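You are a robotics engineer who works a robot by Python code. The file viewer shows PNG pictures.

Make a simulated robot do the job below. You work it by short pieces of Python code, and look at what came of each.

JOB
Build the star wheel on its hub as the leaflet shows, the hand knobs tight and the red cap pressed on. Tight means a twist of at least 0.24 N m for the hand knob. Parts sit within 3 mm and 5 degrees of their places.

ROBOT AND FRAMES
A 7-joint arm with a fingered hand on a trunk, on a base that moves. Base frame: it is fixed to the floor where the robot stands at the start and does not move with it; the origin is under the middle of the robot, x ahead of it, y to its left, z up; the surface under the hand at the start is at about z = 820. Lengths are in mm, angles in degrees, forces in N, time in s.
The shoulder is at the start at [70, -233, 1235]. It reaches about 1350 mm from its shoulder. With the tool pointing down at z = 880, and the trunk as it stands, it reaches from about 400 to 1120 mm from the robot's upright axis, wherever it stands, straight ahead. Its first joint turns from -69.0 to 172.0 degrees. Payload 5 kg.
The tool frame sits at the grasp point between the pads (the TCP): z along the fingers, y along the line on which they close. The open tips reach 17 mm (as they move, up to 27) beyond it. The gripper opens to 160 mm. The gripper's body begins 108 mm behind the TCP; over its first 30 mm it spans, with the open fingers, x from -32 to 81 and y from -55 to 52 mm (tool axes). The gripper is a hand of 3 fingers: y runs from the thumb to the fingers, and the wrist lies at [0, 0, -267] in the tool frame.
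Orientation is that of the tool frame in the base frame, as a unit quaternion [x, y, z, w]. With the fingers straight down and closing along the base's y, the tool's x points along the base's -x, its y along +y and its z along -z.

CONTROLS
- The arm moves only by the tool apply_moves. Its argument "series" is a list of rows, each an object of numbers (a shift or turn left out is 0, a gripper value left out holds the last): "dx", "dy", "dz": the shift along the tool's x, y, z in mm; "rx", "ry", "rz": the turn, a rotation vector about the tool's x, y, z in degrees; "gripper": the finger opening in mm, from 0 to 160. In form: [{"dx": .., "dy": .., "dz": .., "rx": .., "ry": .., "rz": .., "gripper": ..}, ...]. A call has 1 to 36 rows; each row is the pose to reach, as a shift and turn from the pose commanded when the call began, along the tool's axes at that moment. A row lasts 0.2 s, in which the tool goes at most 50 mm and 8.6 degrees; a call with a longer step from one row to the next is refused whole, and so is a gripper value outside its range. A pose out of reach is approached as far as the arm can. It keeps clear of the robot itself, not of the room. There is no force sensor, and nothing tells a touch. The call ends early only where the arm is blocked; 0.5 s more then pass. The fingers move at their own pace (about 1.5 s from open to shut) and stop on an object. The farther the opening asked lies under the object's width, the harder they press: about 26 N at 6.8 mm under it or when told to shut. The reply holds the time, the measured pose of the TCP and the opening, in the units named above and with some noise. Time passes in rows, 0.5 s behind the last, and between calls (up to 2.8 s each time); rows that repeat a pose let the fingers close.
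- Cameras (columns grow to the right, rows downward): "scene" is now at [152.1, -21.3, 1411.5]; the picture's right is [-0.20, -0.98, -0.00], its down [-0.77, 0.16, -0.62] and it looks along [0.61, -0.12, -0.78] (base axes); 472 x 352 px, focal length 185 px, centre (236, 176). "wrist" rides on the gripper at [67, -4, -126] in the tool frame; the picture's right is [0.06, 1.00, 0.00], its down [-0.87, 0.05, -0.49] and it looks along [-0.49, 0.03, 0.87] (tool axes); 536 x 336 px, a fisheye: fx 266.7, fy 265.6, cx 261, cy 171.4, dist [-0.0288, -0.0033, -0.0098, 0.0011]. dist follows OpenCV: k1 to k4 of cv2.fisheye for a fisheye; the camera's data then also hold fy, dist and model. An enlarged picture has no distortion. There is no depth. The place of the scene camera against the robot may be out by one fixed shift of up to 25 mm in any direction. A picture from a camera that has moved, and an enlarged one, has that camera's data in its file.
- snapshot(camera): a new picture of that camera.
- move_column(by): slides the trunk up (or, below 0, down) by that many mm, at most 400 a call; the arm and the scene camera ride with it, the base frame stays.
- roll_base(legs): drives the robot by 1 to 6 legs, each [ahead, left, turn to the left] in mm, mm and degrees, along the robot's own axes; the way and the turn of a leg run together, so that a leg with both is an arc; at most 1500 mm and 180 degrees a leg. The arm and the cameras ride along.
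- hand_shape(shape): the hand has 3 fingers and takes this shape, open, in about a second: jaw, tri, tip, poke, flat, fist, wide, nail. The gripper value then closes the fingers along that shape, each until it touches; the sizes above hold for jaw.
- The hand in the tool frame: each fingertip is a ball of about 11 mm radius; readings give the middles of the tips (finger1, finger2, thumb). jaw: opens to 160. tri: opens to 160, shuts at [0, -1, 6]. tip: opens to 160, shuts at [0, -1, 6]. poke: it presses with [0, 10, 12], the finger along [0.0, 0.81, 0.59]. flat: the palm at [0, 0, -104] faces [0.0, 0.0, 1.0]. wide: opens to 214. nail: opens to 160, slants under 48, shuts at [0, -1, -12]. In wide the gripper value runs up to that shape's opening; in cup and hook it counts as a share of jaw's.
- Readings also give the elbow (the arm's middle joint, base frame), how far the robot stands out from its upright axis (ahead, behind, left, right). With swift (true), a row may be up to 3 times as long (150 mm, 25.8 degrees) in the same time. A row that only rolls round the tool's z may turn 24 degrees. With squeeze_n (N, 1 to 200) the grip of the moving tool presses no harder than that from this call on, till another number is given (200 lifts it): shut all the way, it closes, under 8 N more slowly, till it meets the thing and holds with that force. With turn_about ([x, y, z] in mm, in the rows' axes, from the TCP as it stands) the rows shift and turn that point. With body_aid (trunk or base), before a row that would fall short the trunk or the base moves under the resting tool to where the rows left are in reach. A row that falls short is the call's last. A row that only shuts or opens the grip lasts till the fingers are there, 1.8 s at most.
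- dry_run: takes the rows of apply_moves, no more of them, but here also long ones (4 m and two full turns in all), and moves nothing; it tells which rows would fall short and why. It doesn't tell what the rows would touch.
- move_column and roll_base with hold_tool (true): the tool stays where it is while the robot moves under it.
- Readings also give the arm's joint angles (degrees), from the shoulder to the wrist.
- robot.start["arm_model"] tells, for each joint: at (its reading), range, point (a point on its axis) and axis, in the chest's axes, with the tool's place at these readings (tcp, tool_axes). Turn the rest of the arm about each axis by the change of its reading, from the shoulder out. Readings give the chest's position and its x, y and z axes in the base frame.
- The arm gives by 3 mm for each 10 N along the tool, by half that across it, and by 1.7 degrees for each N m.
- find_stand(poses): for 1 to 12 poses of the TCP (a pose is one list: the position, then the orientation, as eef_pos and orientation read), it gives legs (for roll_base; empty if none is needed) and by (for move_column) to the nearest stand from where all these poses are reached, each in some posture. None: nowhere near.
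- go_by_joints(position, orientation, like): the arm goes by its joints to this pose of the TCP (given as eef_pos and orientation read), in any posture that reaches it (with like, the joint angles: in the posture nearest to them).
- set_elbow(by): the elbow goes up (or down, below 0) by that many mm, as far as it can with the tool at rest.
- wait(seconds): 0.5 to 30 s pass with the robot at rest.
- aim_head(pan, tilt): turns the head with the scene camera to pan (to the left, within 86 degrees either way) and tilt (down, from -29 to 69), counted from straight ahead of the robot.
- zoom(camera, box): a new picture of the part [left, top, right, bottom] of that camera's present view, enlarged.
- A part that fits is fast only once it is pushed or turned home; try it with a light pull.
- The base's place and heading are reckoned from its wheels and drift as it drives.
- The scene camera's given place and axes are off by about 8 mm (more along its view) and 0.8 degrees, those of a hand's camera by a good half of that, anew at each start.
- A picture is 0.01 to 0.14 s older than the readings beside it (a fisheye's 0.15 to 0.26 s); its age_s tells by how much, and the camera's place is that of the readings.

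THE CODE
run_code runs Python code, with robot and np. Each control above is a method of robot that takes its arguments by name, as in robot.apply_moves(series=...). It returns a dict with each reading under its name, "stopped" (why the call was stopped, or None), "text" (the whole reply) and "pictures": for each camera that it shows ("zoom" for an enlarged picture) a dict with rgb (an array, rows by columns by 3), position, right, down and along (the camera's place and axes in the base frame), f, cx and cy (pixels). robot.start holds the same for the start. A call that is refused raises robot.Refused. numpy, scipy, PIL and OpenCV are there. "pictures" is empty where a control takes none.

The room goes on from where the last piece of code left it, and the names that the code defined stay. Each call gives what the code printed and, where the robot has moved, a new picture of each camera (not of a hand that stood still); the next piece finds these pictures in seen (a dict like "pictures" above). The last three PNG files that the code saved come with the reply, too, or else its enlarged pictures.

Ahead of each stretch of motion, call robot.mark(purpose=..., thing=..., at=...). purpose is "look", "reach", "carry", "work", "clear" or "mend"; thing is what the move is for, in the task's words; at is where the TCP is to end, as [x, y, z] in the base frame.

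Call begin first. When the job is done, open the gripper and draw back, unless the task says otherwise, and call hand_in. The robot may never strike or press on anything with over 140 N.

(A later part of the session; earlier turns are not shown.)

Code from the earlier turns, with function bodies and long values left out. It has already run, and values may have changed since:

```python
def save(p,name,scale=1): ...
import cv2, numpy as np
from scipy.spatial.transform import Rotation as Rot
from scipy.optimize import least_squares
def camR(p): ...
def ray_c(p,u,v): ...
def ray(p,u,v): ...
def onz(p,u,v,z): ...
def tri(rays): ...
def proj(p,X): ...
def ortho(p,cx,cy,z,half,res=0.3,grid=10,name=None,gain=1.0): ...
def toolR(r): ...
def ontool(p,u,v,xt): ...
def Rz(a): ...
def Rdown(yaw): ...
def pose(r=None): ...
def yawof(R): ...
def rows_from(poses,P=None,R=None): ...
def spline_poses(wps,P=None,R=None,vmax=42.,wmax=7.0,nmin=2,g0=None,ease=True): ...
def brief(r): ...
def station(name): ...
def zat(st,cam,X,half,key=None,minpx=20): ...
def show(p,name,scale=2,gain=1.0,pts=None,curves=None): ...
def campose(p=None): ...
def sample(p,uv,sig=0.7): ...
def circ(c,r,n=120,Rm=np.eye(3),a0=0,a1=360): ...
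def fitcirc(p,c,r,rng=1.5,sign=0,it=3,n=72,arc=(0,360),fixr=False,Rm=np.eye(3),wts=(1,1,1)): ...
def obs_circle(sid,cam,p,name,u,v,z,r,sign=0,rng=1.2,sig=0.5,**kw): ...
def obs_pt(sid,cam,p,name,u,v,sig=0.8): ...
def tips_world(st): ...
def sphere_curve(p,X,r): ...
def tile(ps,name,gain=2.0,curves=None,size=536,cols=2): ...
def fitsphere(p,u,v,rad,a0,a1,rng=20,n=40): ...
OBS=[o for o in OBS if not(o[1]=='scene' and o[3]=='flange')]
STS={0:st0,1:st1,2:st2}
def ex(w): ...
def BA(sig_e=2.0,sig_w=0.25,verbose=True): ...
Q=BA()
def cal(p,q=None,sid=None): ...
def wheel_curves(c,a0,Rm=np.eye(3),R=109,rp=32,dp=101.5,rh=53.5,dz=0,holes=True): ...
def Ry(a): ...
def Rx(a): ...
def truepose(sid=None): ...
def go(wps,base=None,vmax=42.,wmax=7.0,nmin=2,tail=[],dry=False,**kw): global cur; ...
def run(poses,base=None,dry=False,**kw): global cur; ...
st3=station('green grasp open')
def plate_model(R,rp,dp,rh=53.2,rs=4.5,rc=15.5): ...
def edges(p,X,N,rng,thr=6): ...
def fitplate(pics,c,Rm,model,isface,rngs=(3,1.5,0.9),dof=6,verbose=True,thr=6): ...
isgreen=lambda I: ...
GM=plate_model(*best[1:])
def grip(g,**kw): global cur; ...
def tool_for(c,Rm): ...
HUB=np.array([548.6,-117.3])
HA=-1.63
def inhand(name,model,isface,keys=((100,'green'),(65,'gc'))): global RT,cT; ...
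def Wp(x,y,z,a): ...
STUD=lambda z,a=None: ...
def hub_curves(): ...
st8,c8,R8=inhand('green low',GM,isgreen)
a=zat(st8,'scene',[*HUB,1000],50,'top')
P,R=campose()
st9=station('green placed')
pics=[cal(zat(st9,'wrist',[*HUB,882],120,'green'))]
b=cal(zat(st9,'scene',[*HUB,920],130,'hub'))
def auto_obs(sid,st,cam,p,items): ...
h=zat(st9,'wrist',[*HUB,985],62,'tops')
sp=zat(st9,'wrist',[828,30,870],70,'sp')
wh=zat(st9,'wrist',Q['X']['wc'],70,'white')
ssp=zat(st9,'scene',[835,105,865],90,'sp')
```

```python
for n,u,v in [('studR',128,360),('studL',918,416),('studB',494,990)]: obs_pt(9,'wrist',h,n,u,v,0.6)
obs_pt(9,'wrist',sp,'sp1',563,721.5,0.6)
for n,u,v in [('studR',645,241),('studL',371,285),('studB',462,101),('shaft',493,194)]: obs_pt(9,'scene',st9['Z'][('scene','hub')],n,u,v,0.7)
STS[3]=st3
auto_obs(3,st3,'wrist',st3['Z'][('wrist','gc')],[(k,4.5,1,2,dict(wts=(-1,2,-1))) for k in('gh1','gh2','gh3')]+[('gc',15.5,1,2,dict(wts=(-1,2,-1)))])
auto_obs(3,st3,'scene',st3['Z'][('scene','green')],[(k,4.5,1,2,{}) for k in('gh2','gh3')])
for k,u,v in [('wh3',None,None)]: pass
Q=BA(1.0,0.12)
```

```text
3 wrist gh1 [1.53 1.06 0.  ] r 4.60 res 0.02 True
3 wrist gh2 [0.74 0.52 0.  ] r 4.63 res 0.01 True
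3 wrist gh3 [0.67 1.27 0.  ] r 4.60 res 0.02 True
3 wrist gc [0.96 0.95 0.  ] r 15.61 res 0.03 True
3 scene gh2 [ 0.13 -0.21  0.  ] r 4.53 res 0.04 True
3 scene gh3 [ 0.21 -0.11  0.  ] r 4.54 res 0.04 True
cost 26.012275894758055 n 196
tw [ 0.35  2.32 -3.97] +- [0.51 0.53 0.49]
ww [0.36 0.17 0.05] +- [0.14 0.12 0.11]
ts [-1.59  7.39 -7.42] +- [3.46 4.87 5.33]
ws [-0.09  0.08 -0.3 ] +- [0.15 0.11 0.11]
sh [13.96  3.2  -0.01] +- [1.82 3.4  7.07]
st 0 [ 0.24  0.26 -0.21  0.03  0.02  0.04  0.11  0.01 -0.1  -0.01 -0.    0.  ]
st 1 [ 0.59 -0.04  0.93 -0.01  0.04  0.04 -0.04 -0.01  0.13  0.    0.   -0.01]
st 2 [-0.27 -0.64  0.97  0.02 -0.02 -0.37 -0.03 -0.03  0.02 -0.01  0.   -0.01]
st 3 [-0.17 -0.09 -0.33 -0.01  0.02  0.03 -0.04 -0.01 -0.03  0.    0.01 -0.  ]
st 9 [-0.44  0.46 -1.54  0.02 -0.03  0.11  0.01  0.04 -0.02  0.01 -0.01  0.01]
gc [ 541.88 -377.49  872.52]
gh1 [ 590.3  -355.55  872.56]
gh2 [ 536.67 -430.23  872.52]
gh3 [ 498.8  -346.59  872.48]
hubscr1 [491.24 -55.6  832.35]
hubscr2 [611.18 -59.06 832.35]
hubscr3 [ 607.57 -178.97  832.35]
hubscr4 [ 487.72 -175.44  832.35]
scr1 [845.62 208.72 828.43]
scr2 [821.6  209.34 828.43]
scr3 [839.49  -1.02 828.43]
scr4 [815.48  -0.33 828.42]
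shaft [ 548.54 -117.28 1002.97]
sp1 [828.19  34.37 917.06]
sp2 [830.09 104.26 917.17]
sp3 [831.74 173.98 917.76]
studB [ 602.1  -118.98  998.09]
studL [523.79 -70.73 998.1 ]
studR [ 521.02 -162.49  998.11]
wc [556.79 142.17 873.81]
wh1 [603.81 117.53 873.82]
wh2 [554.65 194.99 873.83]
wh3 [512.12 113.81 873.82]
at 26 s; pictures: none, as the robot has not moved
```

```python
HUB=np.array([548.8,-117.4]); ZSH=1003.0; ZST=998.1; ZG=883.0
def hub_curves(): return [circ([*HUB,ZSH],12,80)]+[circ(s,3,20) for s in STUD(ZST)]+[circ(Q['X']['hubscr%d'%i],5,20) for i in (1,2,3,4)]
b=cal(st9['Z'][('scene','hub')],sid=9); w=cal(st9['Z'][('wrist','green')],sid=9)
GM=plate_model(108.5,32,101.5,rh=53.1)
fitplate([b,w],[*HUB,ZG],Rz(HA),GM,isgreen)
SP=[Q['X'][k].copy() for k in('sp1','sp2','sp3')]
robot.mark(purpose='reach',thing='first spacer',at=[828,34,900])
go([((670,-50,1035),Rdown(-1)@Ry(3),50),((805,22,975),Rdown(0),50),((SP[0][0],SP[0][1]-1,938),Rdown(0),50)],base=truepose(9),vmax=40)
sA=station('over sp1')
a=zat(sA,'wrist',SP[0]-[0,0,30],60,'sp'); b=zat(sA,'scene',SP[0],70,'sp')
cv=[circ([*SP[0][:2],z],10,60) for z in (917,827)]
show(cal(a),'a.png',gain=1.3,curves=cv); show(cal(b),'b.png',gain=1.3,curves=cv)
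```

```text
fit c [ 550.06 -117.03  884.12] yaw -1.94 tilt(deg) [ 0.43 -0.12] n [284, 281] med res px 0.45
t 28.7 pos [827.0, 33.4, 936.9] yaw 0.12 zax [  -0.6   -0.4 -100. ] g 49.9 tips [[14.5, 34.9, 7.2], [-15.3, 34.7, 6.4], [-0.4, -37.3, 3.9]] 
   j [115.5, 9.5, -123.5, 88.2, -61.9, 26.0, 77.6] chest [7.2, -2.0, 1234.9] xy [-0.2, 2.1, -0.1] stopped None
   !! ["joints allow a turn about the tool's z of: [100.0, -260.0]"]
   campose [827.8   32.08 936.93] yaw 0.00 err to goal [-0.38 -1.29 -1.07] [-0.1   0.23  0.  ]
cam in tool [  66.47   -5.47 -125.88] rot diff [-0.13 -0.12  0.11]
at 29 s; pictures: scene, wrist, a.png, b.png
```

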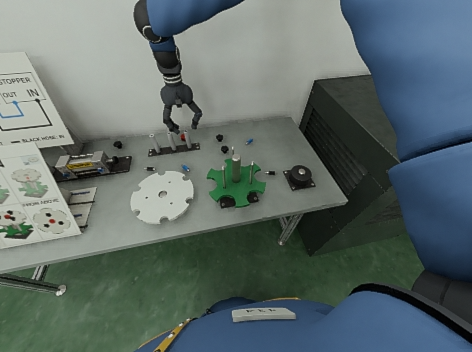

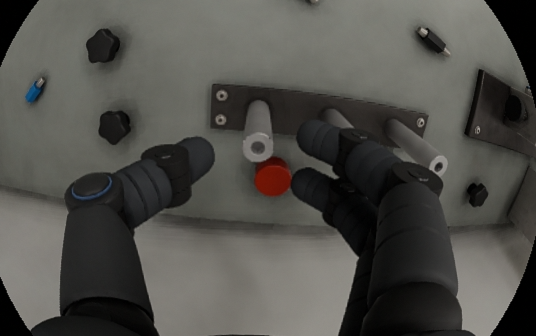

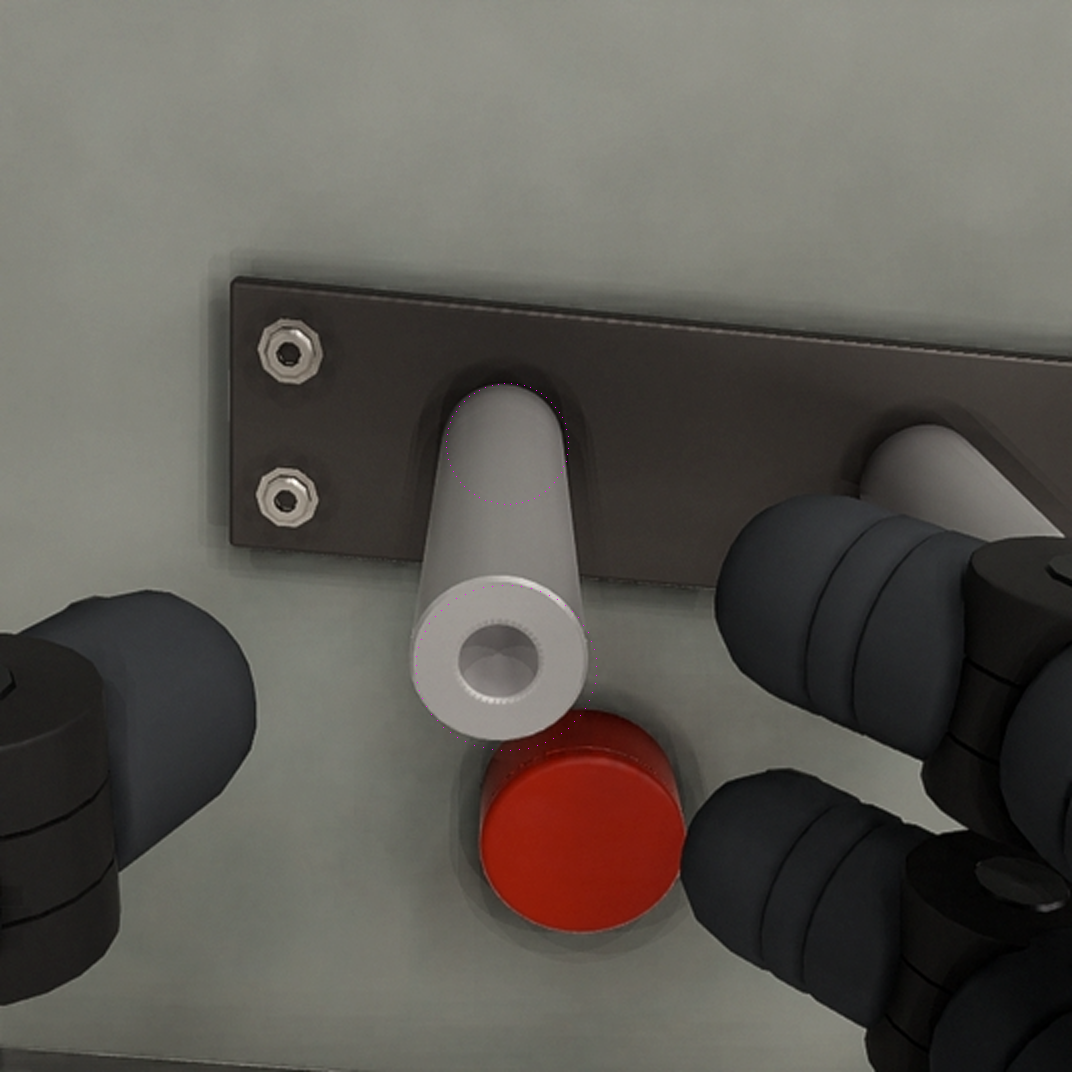

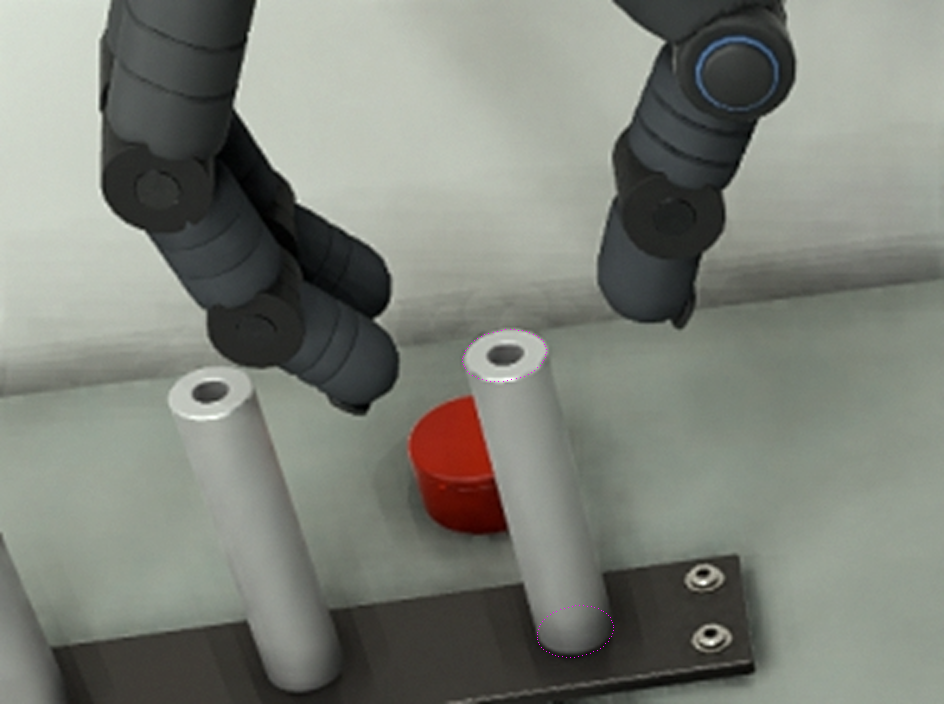

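```python
def ontool2(st,p,u,v,xt):
    P,R=campose(st['wrist']); o,d=ray(p,u/2,v/2); o=R.T@(o-P); d=R.T@d; return o+d*(xt-o[0])/d[0]
bb=cal(b)
for n,u,v,xt in [('f j2',157,188,27),('f j3',254,324,26),('f tip',358,372,15),('t j2',737,73,16),('t j3',672,213,12),('t tip',643,278,0)]: print(n,ontool2(sA,bb,u,v,xt))
def ring(p,X,rin=4.3,rout=10.0):
    """top of a tube: centre in 3D, its depth from the known outer radius"""
    c,r1,e1=fitcirc(p,X,rin,2.2,1); c2,r2,e2=fitcirc(p,c,rout,0.8,-1)
    o=np.array(p['position']); print('  ring',c,r1,e1,'|',c2,r2,e2)
    return o+(c2-o)*rout/r2,c2
top,c2=ring(cal(a),SP[0]); print(top)
ring(cal(st9['Z'][('wrist','sp')],sid=9),SP[0]);
for k in('scr3','scr4'): print(k,fitcirc(cal(a),Q['X'][k],5,2,-1)[0]-Q['X'][k])
sA['Z']['cap']=zat(sA,'wrist',[880,45,835],35,'cap'); zat(sA,'wrist',[815,-105,835],65,'knobs'); zat(sA,'wrist',[865,310,835],45,'k3');
```

```text
f j2 [ 27.   63.  -56.2]
f j3 [ 26.    52.59 -17.74]
f tip [15.   34.96  7.23]
t j2 [ 16.   -64.29 -58.04]
t j3 [ 12.   -44.01 -21.68]
t tip [  0.   -34.06   3.33]
  ring [827.16  33.46 917.06] 4.4199711532690324 0.020372627797728526 | [827.01  33.44 917.06] 9.870047488217201 0.023634215742982967
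[827.88  33.48 915.09]
  ring [828.67  34.53 917.06] 4.359804880567874 0.04395798056222544 | [828.18  34.27 917.06] 10.000514741322291 0.058175594750392357
scr3 [-0.61 -0.55  0.  ]
scr4 [-0.44 -0.47  0.  ]
at 29 s; pictures: 161_zoom.png, 162_zoom.png, 163_zoom.png
```

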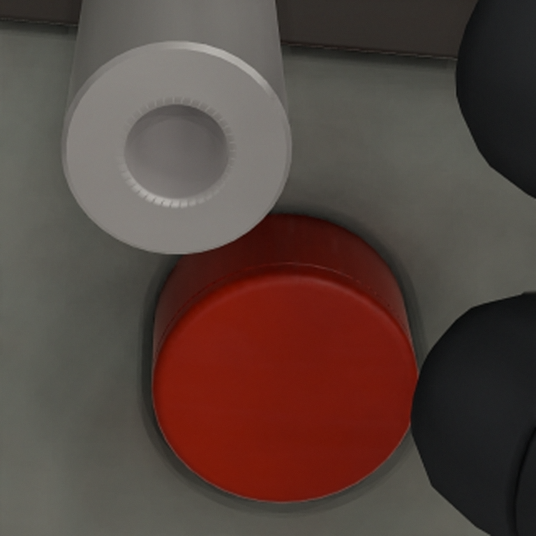

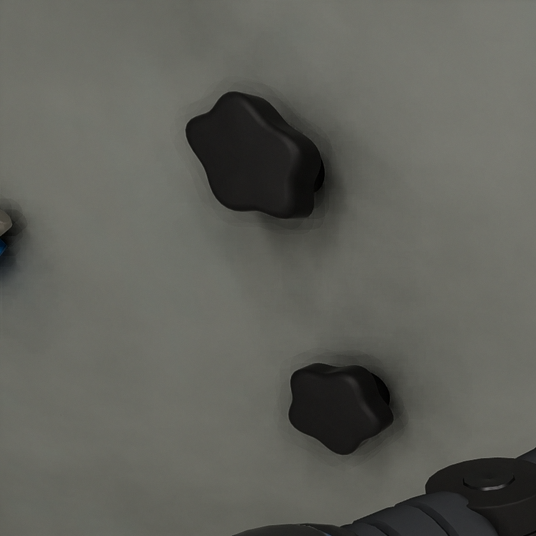

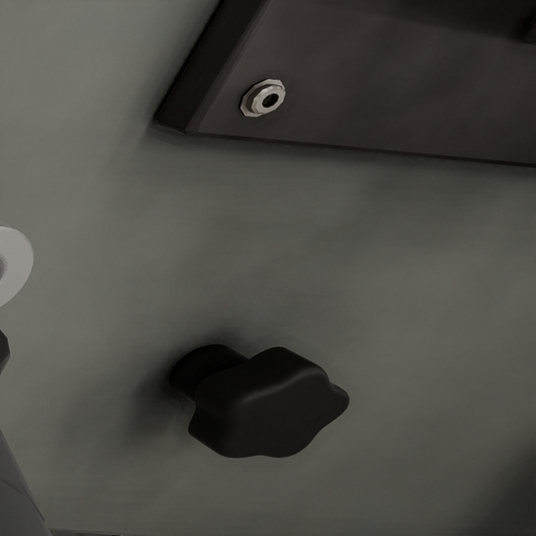

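```python
Rs=Rdown(58.4); Ps=np.array([827.6,33.5,897])-2.8*Rs[:,1]
go([(Ps+[0,0,20],Rdown(42),44),(Ps,Rs,44)],vmax=12,wmax=7.5)
sB=station('sp1 open')
a=zat(sB,'wrist',SP[0]-[0,0,20],45,'sp'); b=zat(sB,'scene',SP[0]-[0,0,20],70,'sp')
P,R=campose(); top,c2=ring(cal(a),SP[0]); print(R.T@(top-P),R.T@(c2-P))
show(cal(a),'a.png',gain=1.3,curves=cv); show(cal(b),'b.png',gain=1.3,curves=cv)
```

```text
t 31.1 pos [830.5, 32.2, 898.6] yaw 58.57 zax [   0.35    0.2  -100.  ] g 43.8 tips [[15.4, 33.1, 6.2], [-14.6, 33.0, 6.2], [-0.1, -34.3, 4.7]] 
   j [114.7, 8.3, -127.3, 88.5, -57.0, 24.8, 21.0] chest [6.5, -2.0, 1233.1] xy [-0.2, 2.1, -0.1] stopped None
   !! ["joints allow a turn about the tool's z of: [160.0, -200.0]"]
   campose [831.35  32.65 897.3 ] yaw 58.54 err to goal [1.36 0.61 0.3 ] [ 0.09 -0.18  0.14]
cam in tool [  66.13   -4.48 -124.72] rot diff [-0.01  0.03  0.03]
  ring [828.2   33.97 917.06] 4.424696965560828 0.02054951995926846 | [828.08  33.63 917.06] 9.717364045811959 0.06316964600672481
[ -1.13   3.41 -16.57] [  0.81   3.26 -19.78]
at 31 s; pictures: scene, wrist, a.png, b.png
```

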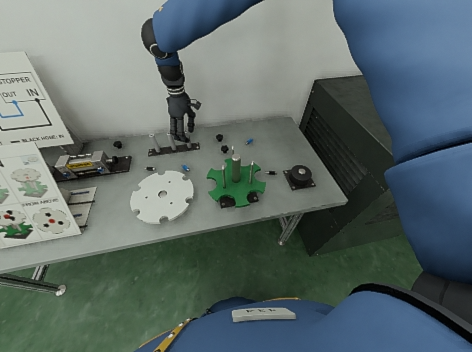

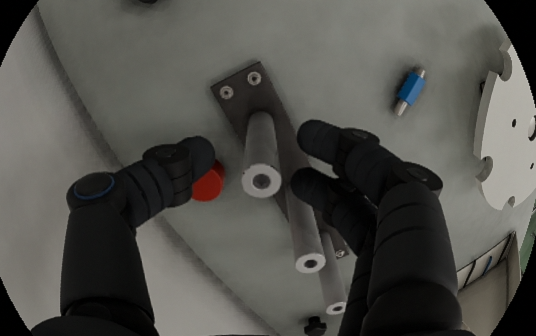

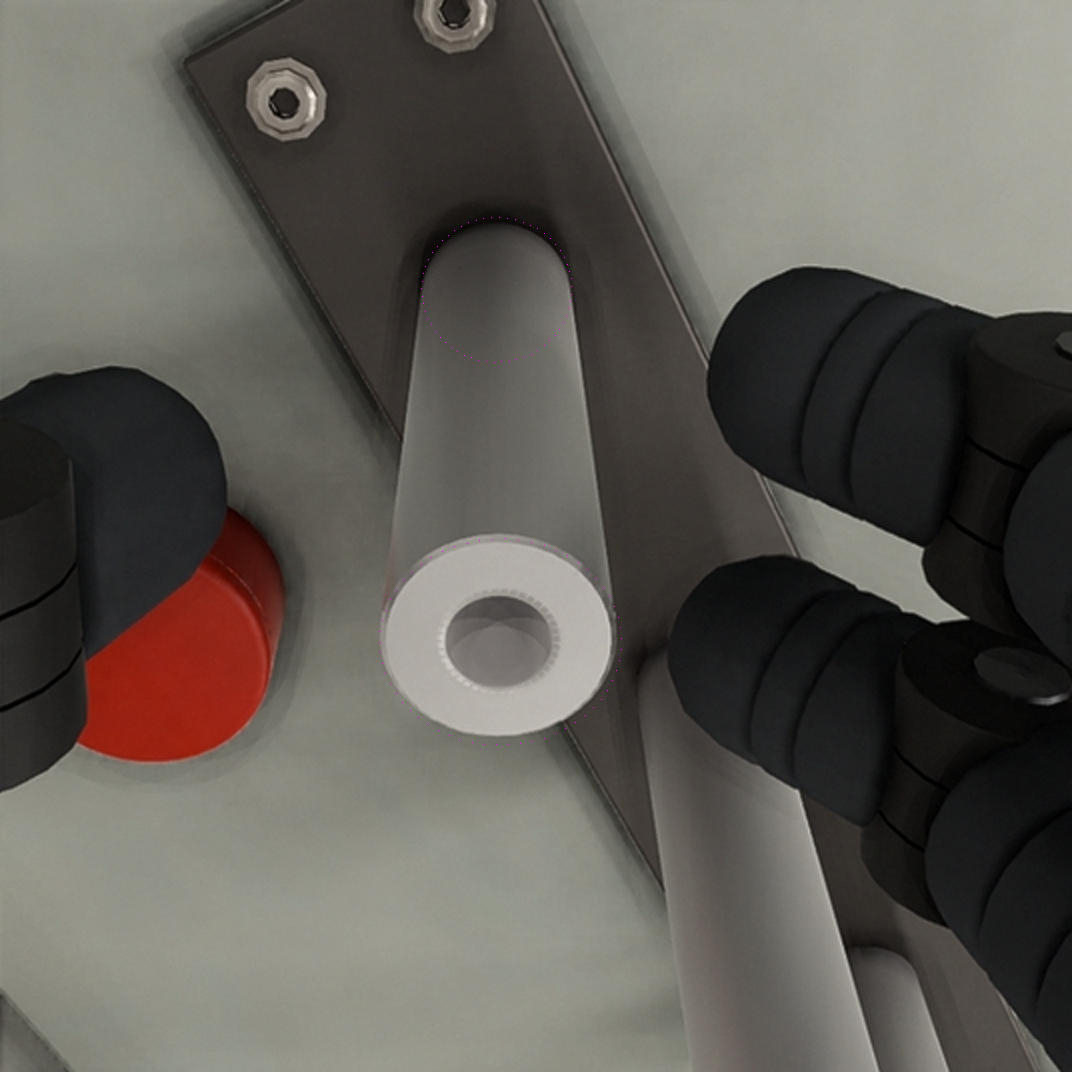

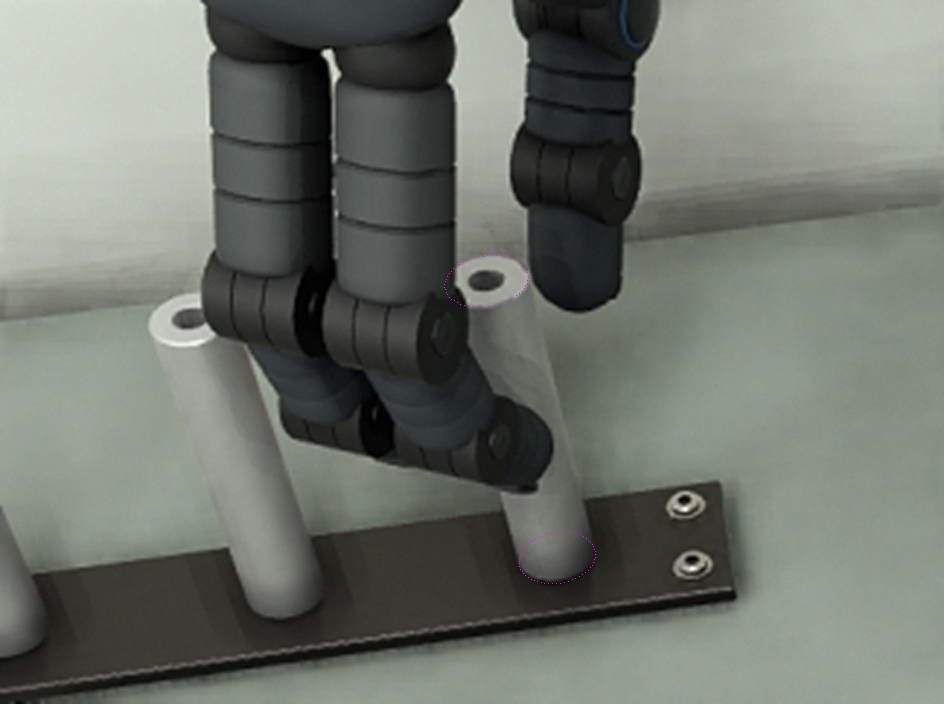

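```python
LSP=90.0
def axisR(a):
    a=np.array(a)/np.linalg.norm(a); x=np.cross([0,1,0.],a); x/=np.linalg.norm(x); return np.stack([x,np.cross(a,x),a],1)
def edge_pts(p,X,N,rng,sign=0,minG=1.0):
    t=np.linspace(-rng,rng,41); H,W=p['rgb'].shape[:2]
    uv=proj(p,(X[:,None,:]+N[:,None,:]*t[None,:,None]).reshape(-1,3)).reshape(len(X),41,2)
    I=sample(p,uv); g=np.gradient(I,axis=1)/np.maximum(np.linalg.norm(np.gradient(uv,axis=1),axis=2),1e-6)[...,None]
    G=np.linalg.norm(g,axis=2) if sign==0 else sign*g.sum(2)/1.73
    ok=(uv[...,0].min(1)>2)&(uv[...,0].max(1)<W-2)&(uv[...,1].min(1)>2)&(uv[...,1].max(1)<H-2); E=np.zeros((len(X),2))
    for j in range(len(X)):
        i=G[j,2:-2].argmax()+2
        if G[j,i]<minG or i in(2,38): ok[j]=False; continue
        m=G[j]-0.7*G[j,i]; lo=hi=i
        while lo>0 and m[lo-1]>0: lo-=1
        while hi<40 and m[hi+1]>0: hi+=1
        w=m[lo:hi+1]; E[j]=(uv[j,lo:hi+1]*w[:,None]).sum(0)/w.sum()
    return E,ok,I
isgrey=lambda I:(np.abs(I[:,1]-I[:,0])<0.12*I[:,0]+3)&(I.mean(1)>62)
def fittube(pics,top,ax,L=LSP,r=10.0,rin=4.42,rngs=(2.5,1.2,0.7),fixz=None,verbose=True):
    top=np.array(top,float); ax=np.array(ax,float)
    for rng in rngs:
        A=axisR(ax); D=[]
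        for p in pics:
            o=np.array(p['position']); Rc=camR(p); mm=np.linalg.norm(top-o)/p['f']; rg=max(rng,2.5*mm)
            rays=lambda E: np.array([ray_c(p,*e) for e in E]).reshape(-1,3)@Rc.T
            ol=A.T@(o-top); ph=np.arctan2(ol[1],ol[0]); dp=np.arccos(r/np.hypot(*ol[:2]))
            for s in (1,-1):
                n=A@np.array([np.cos(ph+s*dp),np.sin(ph+s*dp),0]); X=top+r*n-np.linspace(3,L-3,40)[:,None]*ax
                E,ok,I=edge_pts(p,X,np.tile(n,(40,1)),rg); ok&=isgrey(I[:,3]); D.append(('side',o,rays(E[ok]),mm))
            a=ph+np.linspace(-1,1,30)*dp*0.8; N=np.c_[np.cos(a),np.sin(a),0*a]@A.T
            E,ok,I=edge_pts(p,top-L*ax+r*N,N,rg*1.3); D.append(('bot',o,rays(E[ok]),mm))
            a=np.linspace(0,2*np.pi,36,endpoint=False); N=np.c_[np.cos(a),np.sin(a),0*a]@A.T
            E,ok,I=edge_pts(p,top+rin*N,N,rg,1); ok&=isgrey(I[:,-3]); D.append(('in',o,rays(E[ok]),mm))
        def f(x):
            t=top+x[:3]; a=ax+A@np.array([x[3],x[4],0])/L; a/=np.linalg.norm(a); out=[]
            for k,o,d,mm in D:
                if len(d)==0: continue
                if k=='side':
                    c=np.cross(d,a); e=np.abs(c@(t-o))/np.linalg.norm(c,axis=1)-r
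                else:
                    c=t-L*a if k=='bot' else t; Y=o+d*(((c-o)@a)/(d@a))[:,None]; e=np.linalg.norm(Y-c,axis=1)-((r-0.15) if k=='bot' else rin)
                out.append(e/max(mm,0.2))
            if fixz is not None: out.append([(t[2]-fixz[0])/fixz[1]])
            return np.concatenate(out)
        s=least_squares(f,np.zeros(5),loss='cauchy',f_scale=0.4*max(1,rng)); top=top+s.x[:3]; ax=ax+A@np.array([s.x[3],s.x[4],0])/L; ax/=np.linalg.norm(ax)
    if verbose: print('  tube top',top,'bottom',top-L*ax,'tilt',np.degrees(ax[:2]),'n',[len(d[2]) for d in D],'res %.2f'%np.median(abs(s.fun)))
    return top,ax
def tube_curves(top,ax,L=LSP): A=axisR(ax); return [circ(top,10,80,A),circ(top,4.4,40,A),circ(top-L*ax,10,80,A)]
t0,a0=fittube([cal(a)],SP[0],[0,0,1.])
fittube([cal(sA['Z'][('wrist','sp')])],SP[0]+[-1,-1,0],[0,0,1.])
fittube([cal(sA['Z'][('scene','sp')]),cal(st9['Z'][('wrist','sp')],sid=9)],SP[0],[0,0,1.])
grip(0,squeeze_n=15)
sC=station('sp1 closed')
a=zat(sC,'wrist',SP[0]-[0,0,20],45,'sp'); b=zat(sC,'scene',SP[0]-[0,0,20],70,'sp')
t1,a1=fittube([cal(a)],t0,a0); P,R=campose(); print(R.T@(t1-P),np.degrees(R.T@a1))
show(cal(a),'a.png',gain=1.3,curves=tube_curves(t1,a1)); show(cal(b),'b.png',gain=1.3,curves=cv)
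```

```text
tube top [828.61  34.71 915.66] bottom [828.78  35.3  825.66] tilt [-0.11 -0.38] n [33, 39, 30, 36] res 0.16
  tube top [827.91  33.46 915.36] bottom [828.69  33.55 825.36] tilt [-0.5  -0.05] n [18, 39, 30, 36] res 0.16
  tube top [827.49  34.   917.97] bottom [828.58  34.27 827.98] tilt [-0.7  -0.18] n [34, 40, 30, 36, 32, 40, 27, 36] res 0.20
t 33.2 pos [830.1, 32.3, 896.6] yaw 58.41 zax [   0.52    0.29 -100.  ] g 8.8 tips [[15.1, 12.9, 5.8], [-15.3, 14.1, 6.2], [0.3, -14.9, 4.3]] 
   j [114.7, 8.3, -127.3, 88.5, -56.9, 24.8, 21.1] chest [6.7, -2.3, 1233.1] xy [-0.2, 2.1, -0.1] stopped None
cam in tool [  65.77   -4.59 -126.03] rot diff [-0.08 -0.    0.03]
  tube top [827.16  35.54 916.47] bottom [828.79  34.79 826.48] tilt [-1.04  0.48] n [17, 12, 30, 29] res 0.15
[ -0.08   4.62 -19.82] [ -0.16   1.06 -57.29]
at 33 s; pictures: scene, wrist, a.png, b.png
```

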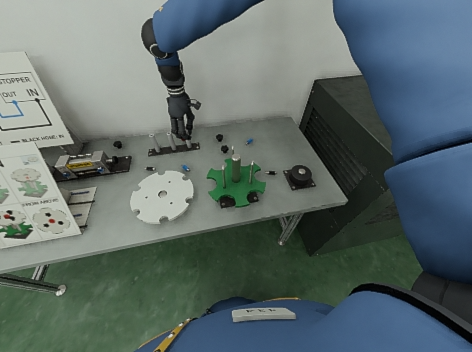

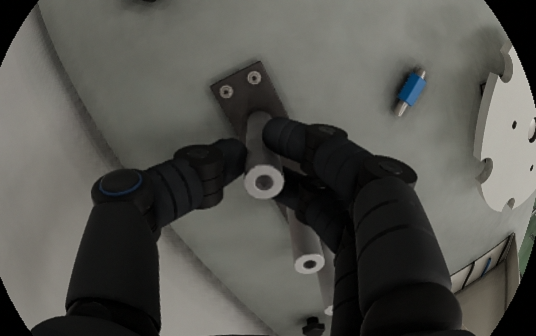

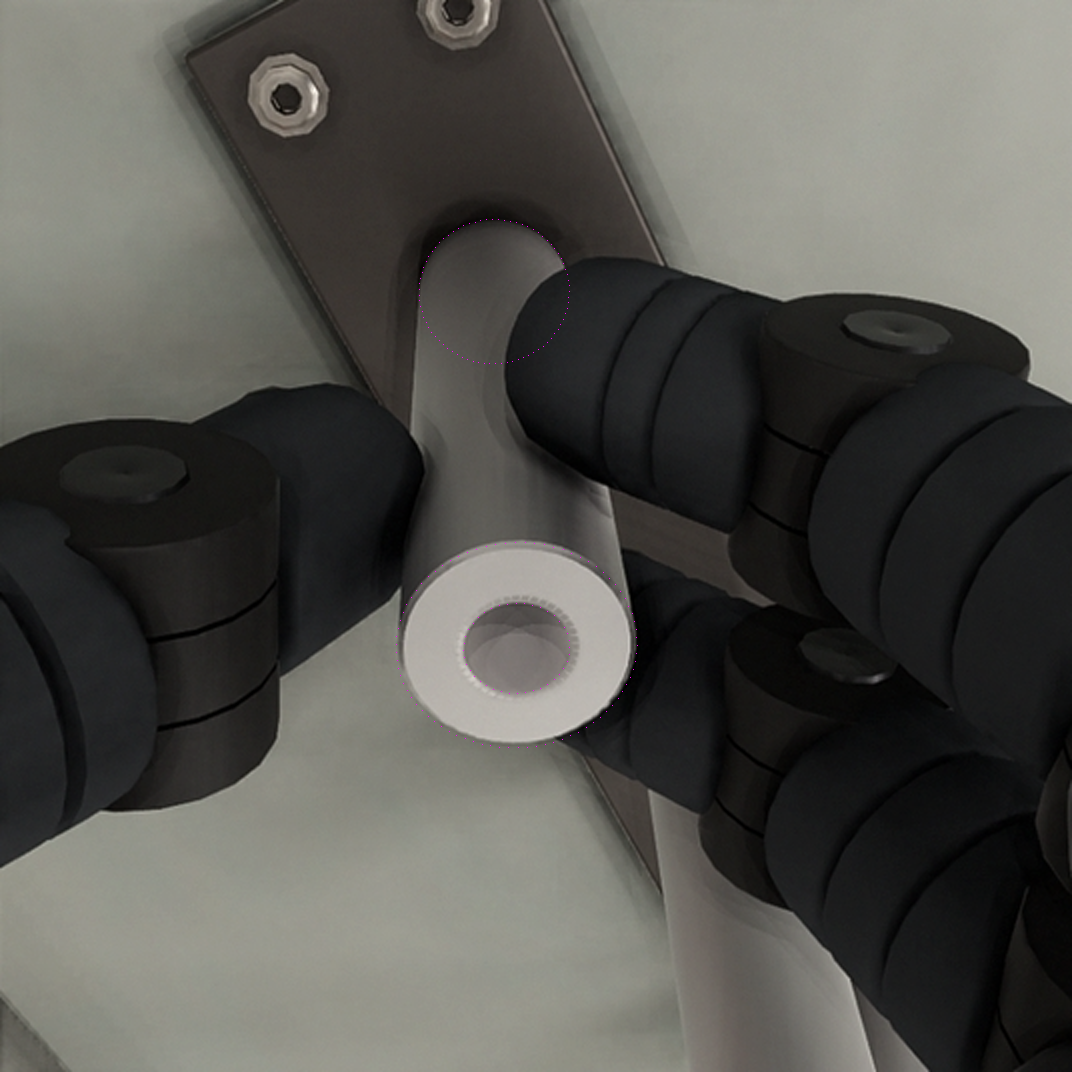

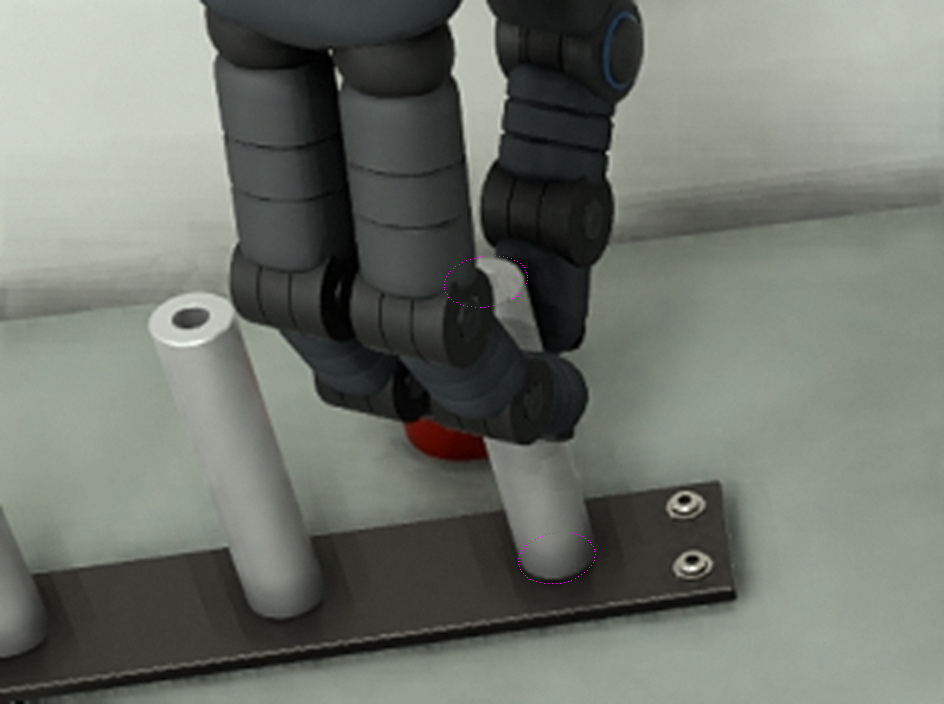

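```python
P,R=campose(); tT=R.T@(t1-P); aT=R.T@a1
SR=STUD(ZST)
robot.mark(purpose='carry',thing='first spacer',at=[round(SR[2][0]),round(SR[2][1]),953])
run([(P+[0,0,z],R,None) for z in (3,9,18,30,46,66,86,100)],(P,R))
def tube_inhand(name,scene=True):
    global tT,aT
    st=station(name); P,R=campose(st['wrist']); t=P+R@tT; ax=R@aT
    a=cal(zat(st,'wrist',t-25*ax,45,'sp')); b=cal(zat(st,'scene',t-60*ax,70,'sp'))
    t,ax=fittube([a],t,ax,rngs=(4,2.5,1.2,0.7)); tT=R.T@(t-P); aT=R.T@ax; print('  in tool',tT,np.degrees(aT))
    show(a,'a.png',gain=1.3,curves=tube_curves(t,ax)); show(b,'b.png',gain=1.3,curves=tube_curves(t,ax))
    return st,t,ax,a,b
sD,t1,a1,a,b=tube_inhand('sp1 lifted')
```

```text
t 35.3 pos [831.5, 31.9, 997.6] yaw 58.41 zax [   0.52    0.29 -100.  ] g 8.3 tips [[14.9, 12.7, 5.7], [-15.3, 14.1, 6.2], [-0.2, -13.4, 4.9]] 
   j [120.9, 9.0, -125.0, 88.2, -61.1, 30.9, 19.5] chest [6.9, -2.5, 1233.3] xy [-0.2, 2.1, -0.1] stopped None
   !! ["joints allow a turn about the tool's z of: [160.0, -200.0]"]
   campose [830.4   31.69 996.36] yaw 58.43 err to goal [-0.73 -1.43 -0.3 ] [-0.03 -0.06  0.05]
cam in tool [  67.78   -3.24 -124.75] rot diff [-0.02 -0.01 -0.02]
  tube top [ 825.81   34.78 1016.35] bottom [828.49  32.26 926.42] tilt [-1.7  1.6] n [22, 7, 30, 36] res 0.13
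  in tool [ -0.34   5.47 -20.01] [ -0.78   2.14 -57.25]
at 35 s; pictures: scene, wrist, a.png, b.png
```

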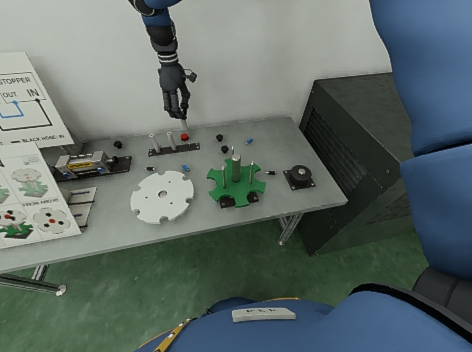

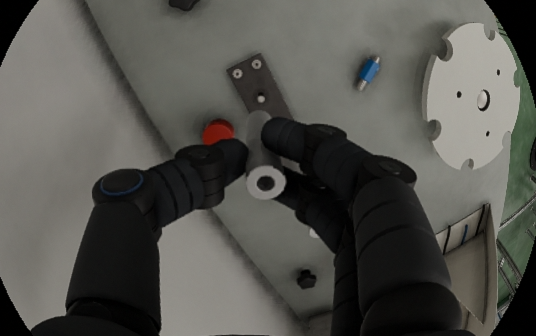

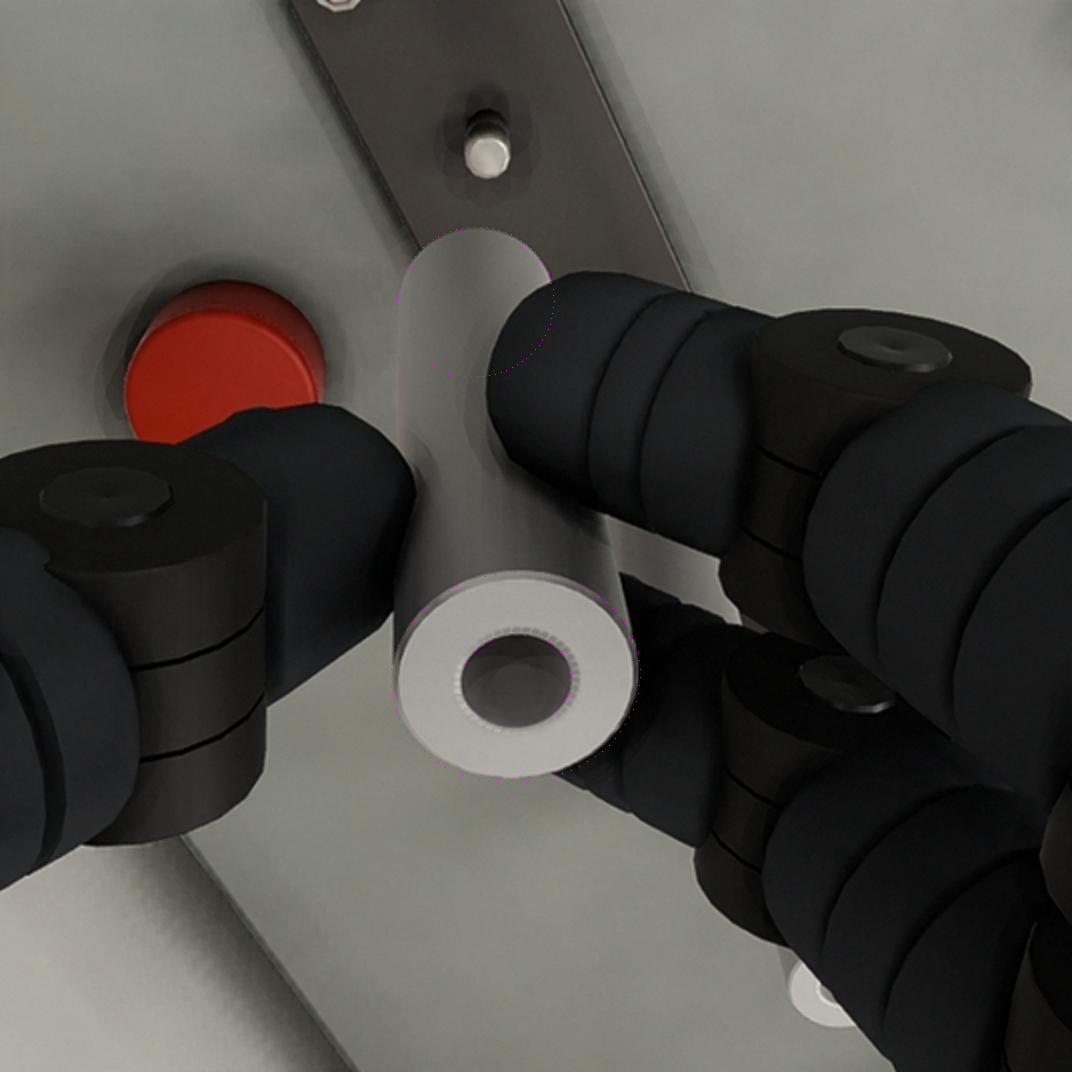

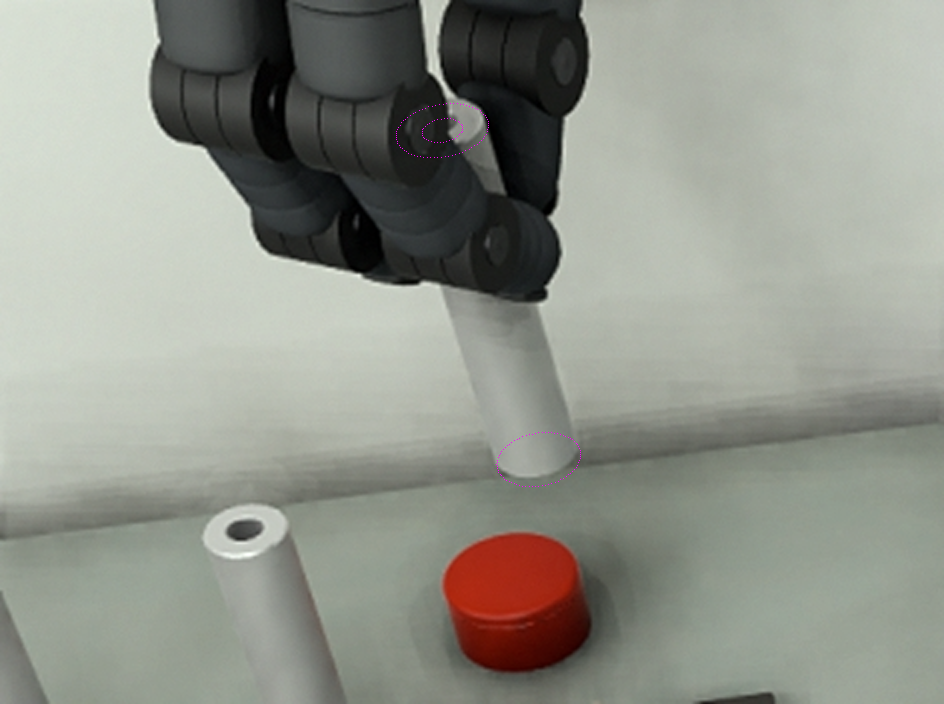

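```python
def align(R,ax):
    v=np.cross(ax,[0,0,1.]); return Rot.from_rotvec(v/np.linalg.norm(v)*np.arcsin(np.linalg.norm(v))).as_matrix()@R
def tube_pose(bottom,yaw,L=LSP):
    Rm=Rdown(yaw); Rm=align(Rm,Rm@aT); return (np.array(bottom,float)-Rm@(tT-L*aT),Rm,None)
s=SR[2]
go([tube_pose([740,-30,1005],58.4),tube_pose([630,-110,1030],58.4),tube_pose([s[0]+8,s[1]+4,1022],58.4),tube_pose([s[0],s[1],1003.5],58.4)],vmax=36)
sE,t1,a1,a,b=tube_inhand('sp1 over stud')
g=cal(zat(sE,'wrist',[*HUB,ZG],125,'green'))
show(a,'a.png',gain=1.3,curves=tube_curves(t1,a1)+hub_curves()); show(b,'b.png',gain=1.3,curves=tube_curves(t1,a1)+hub_curves());show(g,'c.png',gain=1.3,curves=hub_curves()+wheel_curves([*HUB,ZG],-2,R=108.5))
```

```text
t 38.2 pos [526.4, -165.1, 1075.0] yaw 58.42 zax [ -2.55   2.93 -99.92] g 8.4 tips [[14.9, 12.7, 5.7], [-15.3, 14.1, 6.2], [-0.2, -13.4, 4.9]] 
   j [138.5, 39.3, -120.0, 135.4, -64.6, 28.8, 34.4] chest [5.7, -5.4, 1233.7] xy [-0.2, 2.1, -0.1] stopped None
   !! ["joints allow a turn about the tool's z of: [130.0, -200.0]"]
   campose [ 526.62 -163.29 1075.83] yaw 58.39 err to goal [1.74 1.93 2.53] [-0.21  0.   -0.02]
cam in tool [  65.21   -2.97 -126.86] rot diff [0.09 0.06 0.03]
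  tube top [ 522.62 -160.7  1096.09] bottom [ 522.6  -161.29 1006.09] tilt [0.01 0.38] n [12, 4, 30, 36] res 0.12
  in tool [ -0.32   5.49 -20.08] [ -0.93   2.22 -57.25]
at 38 s; pictures: scene, wrist, a.png, b.png, c.png
```

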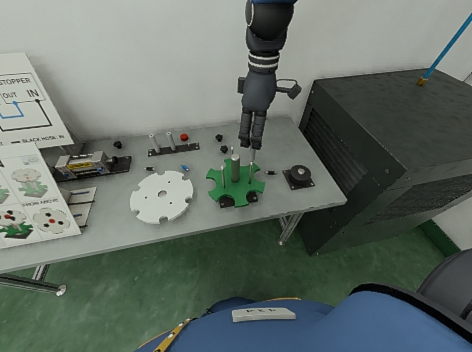

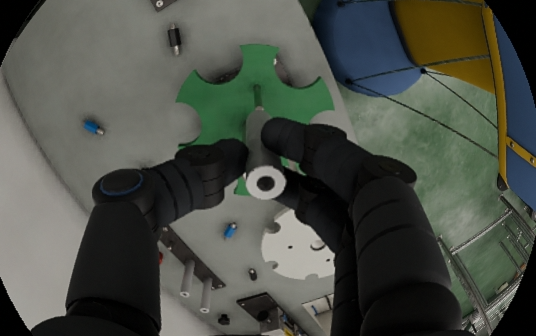

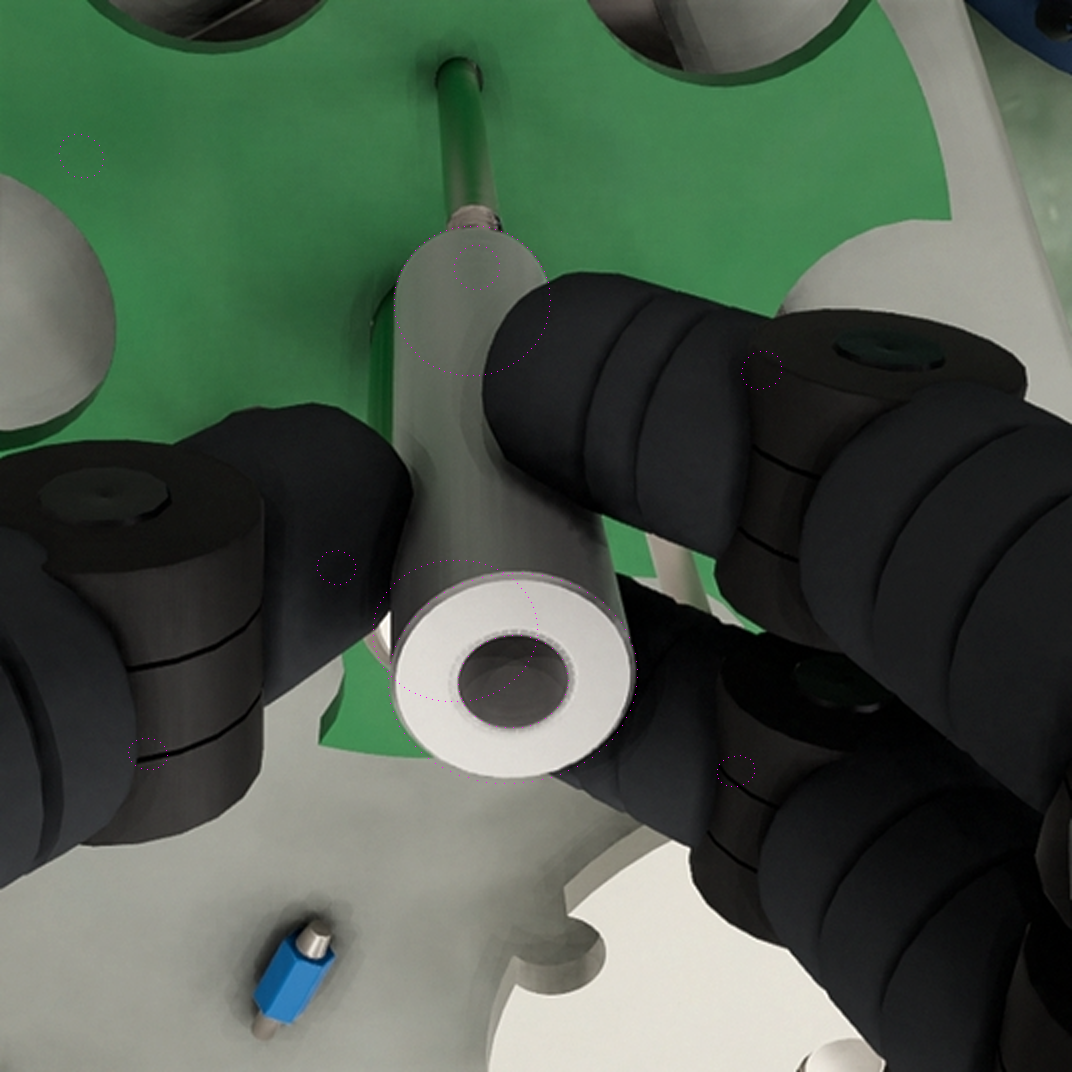

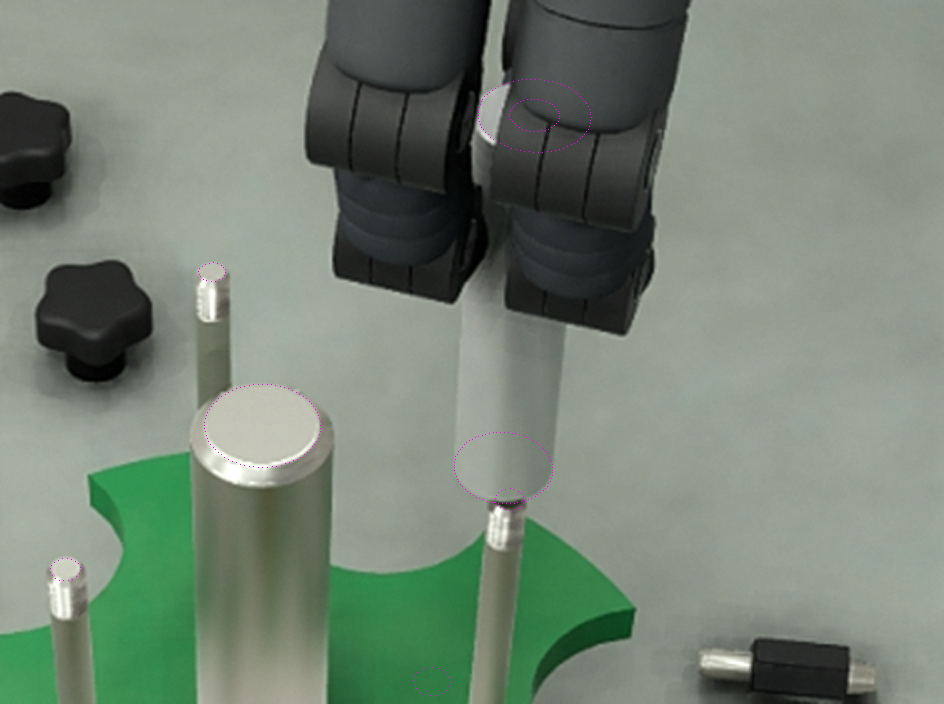

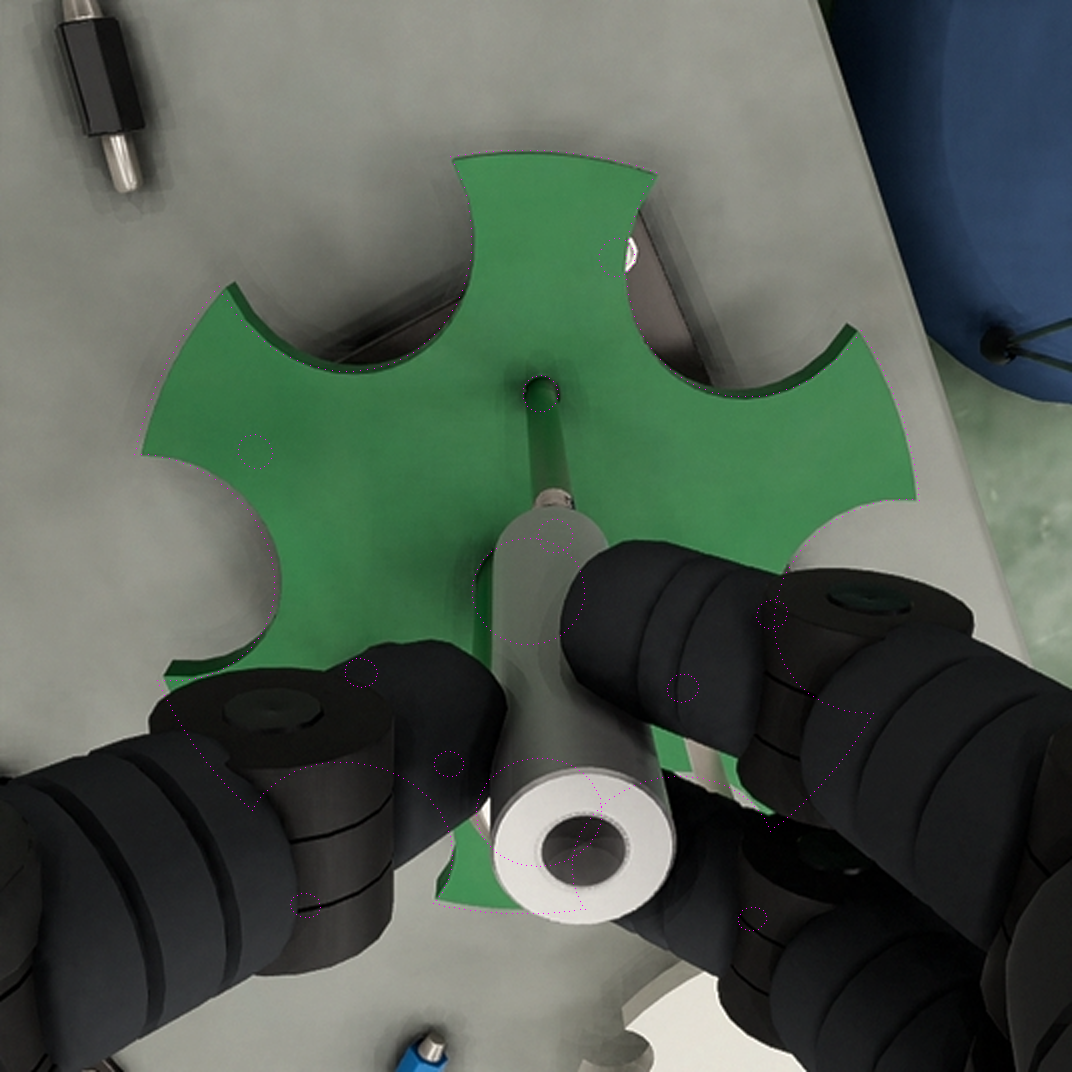

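```python
def midline(p,X0,ax,r,s0,s1,rng=2.2,n=12):
    """sideways offset (mm, along n) of a cylinder's two outlines from the predicted axis X0+s*ax"""
    o=np.array(p['position']); v=X0-o; nn=np.cross([0,0,1.],v); nn/=np.linalg.norm(nn)
    S=np.linspace(s0,s1,n); out=[]
    for sg in (1,-1):
        t=np.linspace(-rng,rng,89); X=X0+S[:,None,None]*np.array(ax)+nn*(sg*r+t)[None,:,None]
        I=sample(p,proj(p,X.reshape(-1,3)).reshape(n,89,2)); G=np.linalg.norm(np.gradient(I,axis=1),axis=2); G=np.median(G,0)
        i=G[3:-3].argmax()+3; m=G-0.6*G[i]; lo=hi=i
        while lo>0 and m[lo-1]>0: lo-=1
        while hi<88 and m[hi+1]>0: hi+=1
        out.append(sg*r+(t[lo:hi+1]*m[lo:hi+1]).sum()/m[lo:hi+1].sum())
    return nn,(out[0]+out[1])/2,(out[0]-out[1])/2
def tube_offset(st,t,ax,s,wr=(-75,-25),sr=(-60,-20)):
    bot=t-LSP*ax
    aw=cal(zat(st,'wrist',(bot+s)/2-[0,0,15],32,'fine')); bs=cal(zat(st,'scene',(bot+s)/2,35,'fine',minpx=29))
    A=[];B=[]
    for p,rg,tr in((aw,wr,(0,6)),(bs,sr,(1,22))):
        n1,o1,r1=midline(p,s,[0,0,1.],4,*rg); n2,o2,r2=midline(p,bot,ax,10,*tr)
        print('  stud off %.2f r %.2f | tube off %.2f r %.2f'%(o1,r1,o2,r2),'n',n1)
        if p is aw: o2=0.0
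        A.append(n1[:2]); B.append((s-bot)@n1+o1-o2)
    d=np.linalg.solve(np.array(A),np.array(B)); print('  move by',d,'per camera',np.array(B))
    tile([aw,bs],'c.png',gain=1.3,curves=[tube_curves(t,ax)+hub_curves()]*2,size=700)
    return d
d=tube_offset(sE,t1,a1,SR[2])
```

```text
stud off 0.27 r 3.94 | tube off 0.62 r 10.73 n [-0.93  0.37  0.  ]
  stud off 0.45 r 4.16 | tube off 0.26 r 9.95 n [ 0.36  0.93 -0.  ]
  move by [-1.89 -1.13] per camera [ 1.33 -1.73]
at 38 s; pictures: t.png, c.png
```

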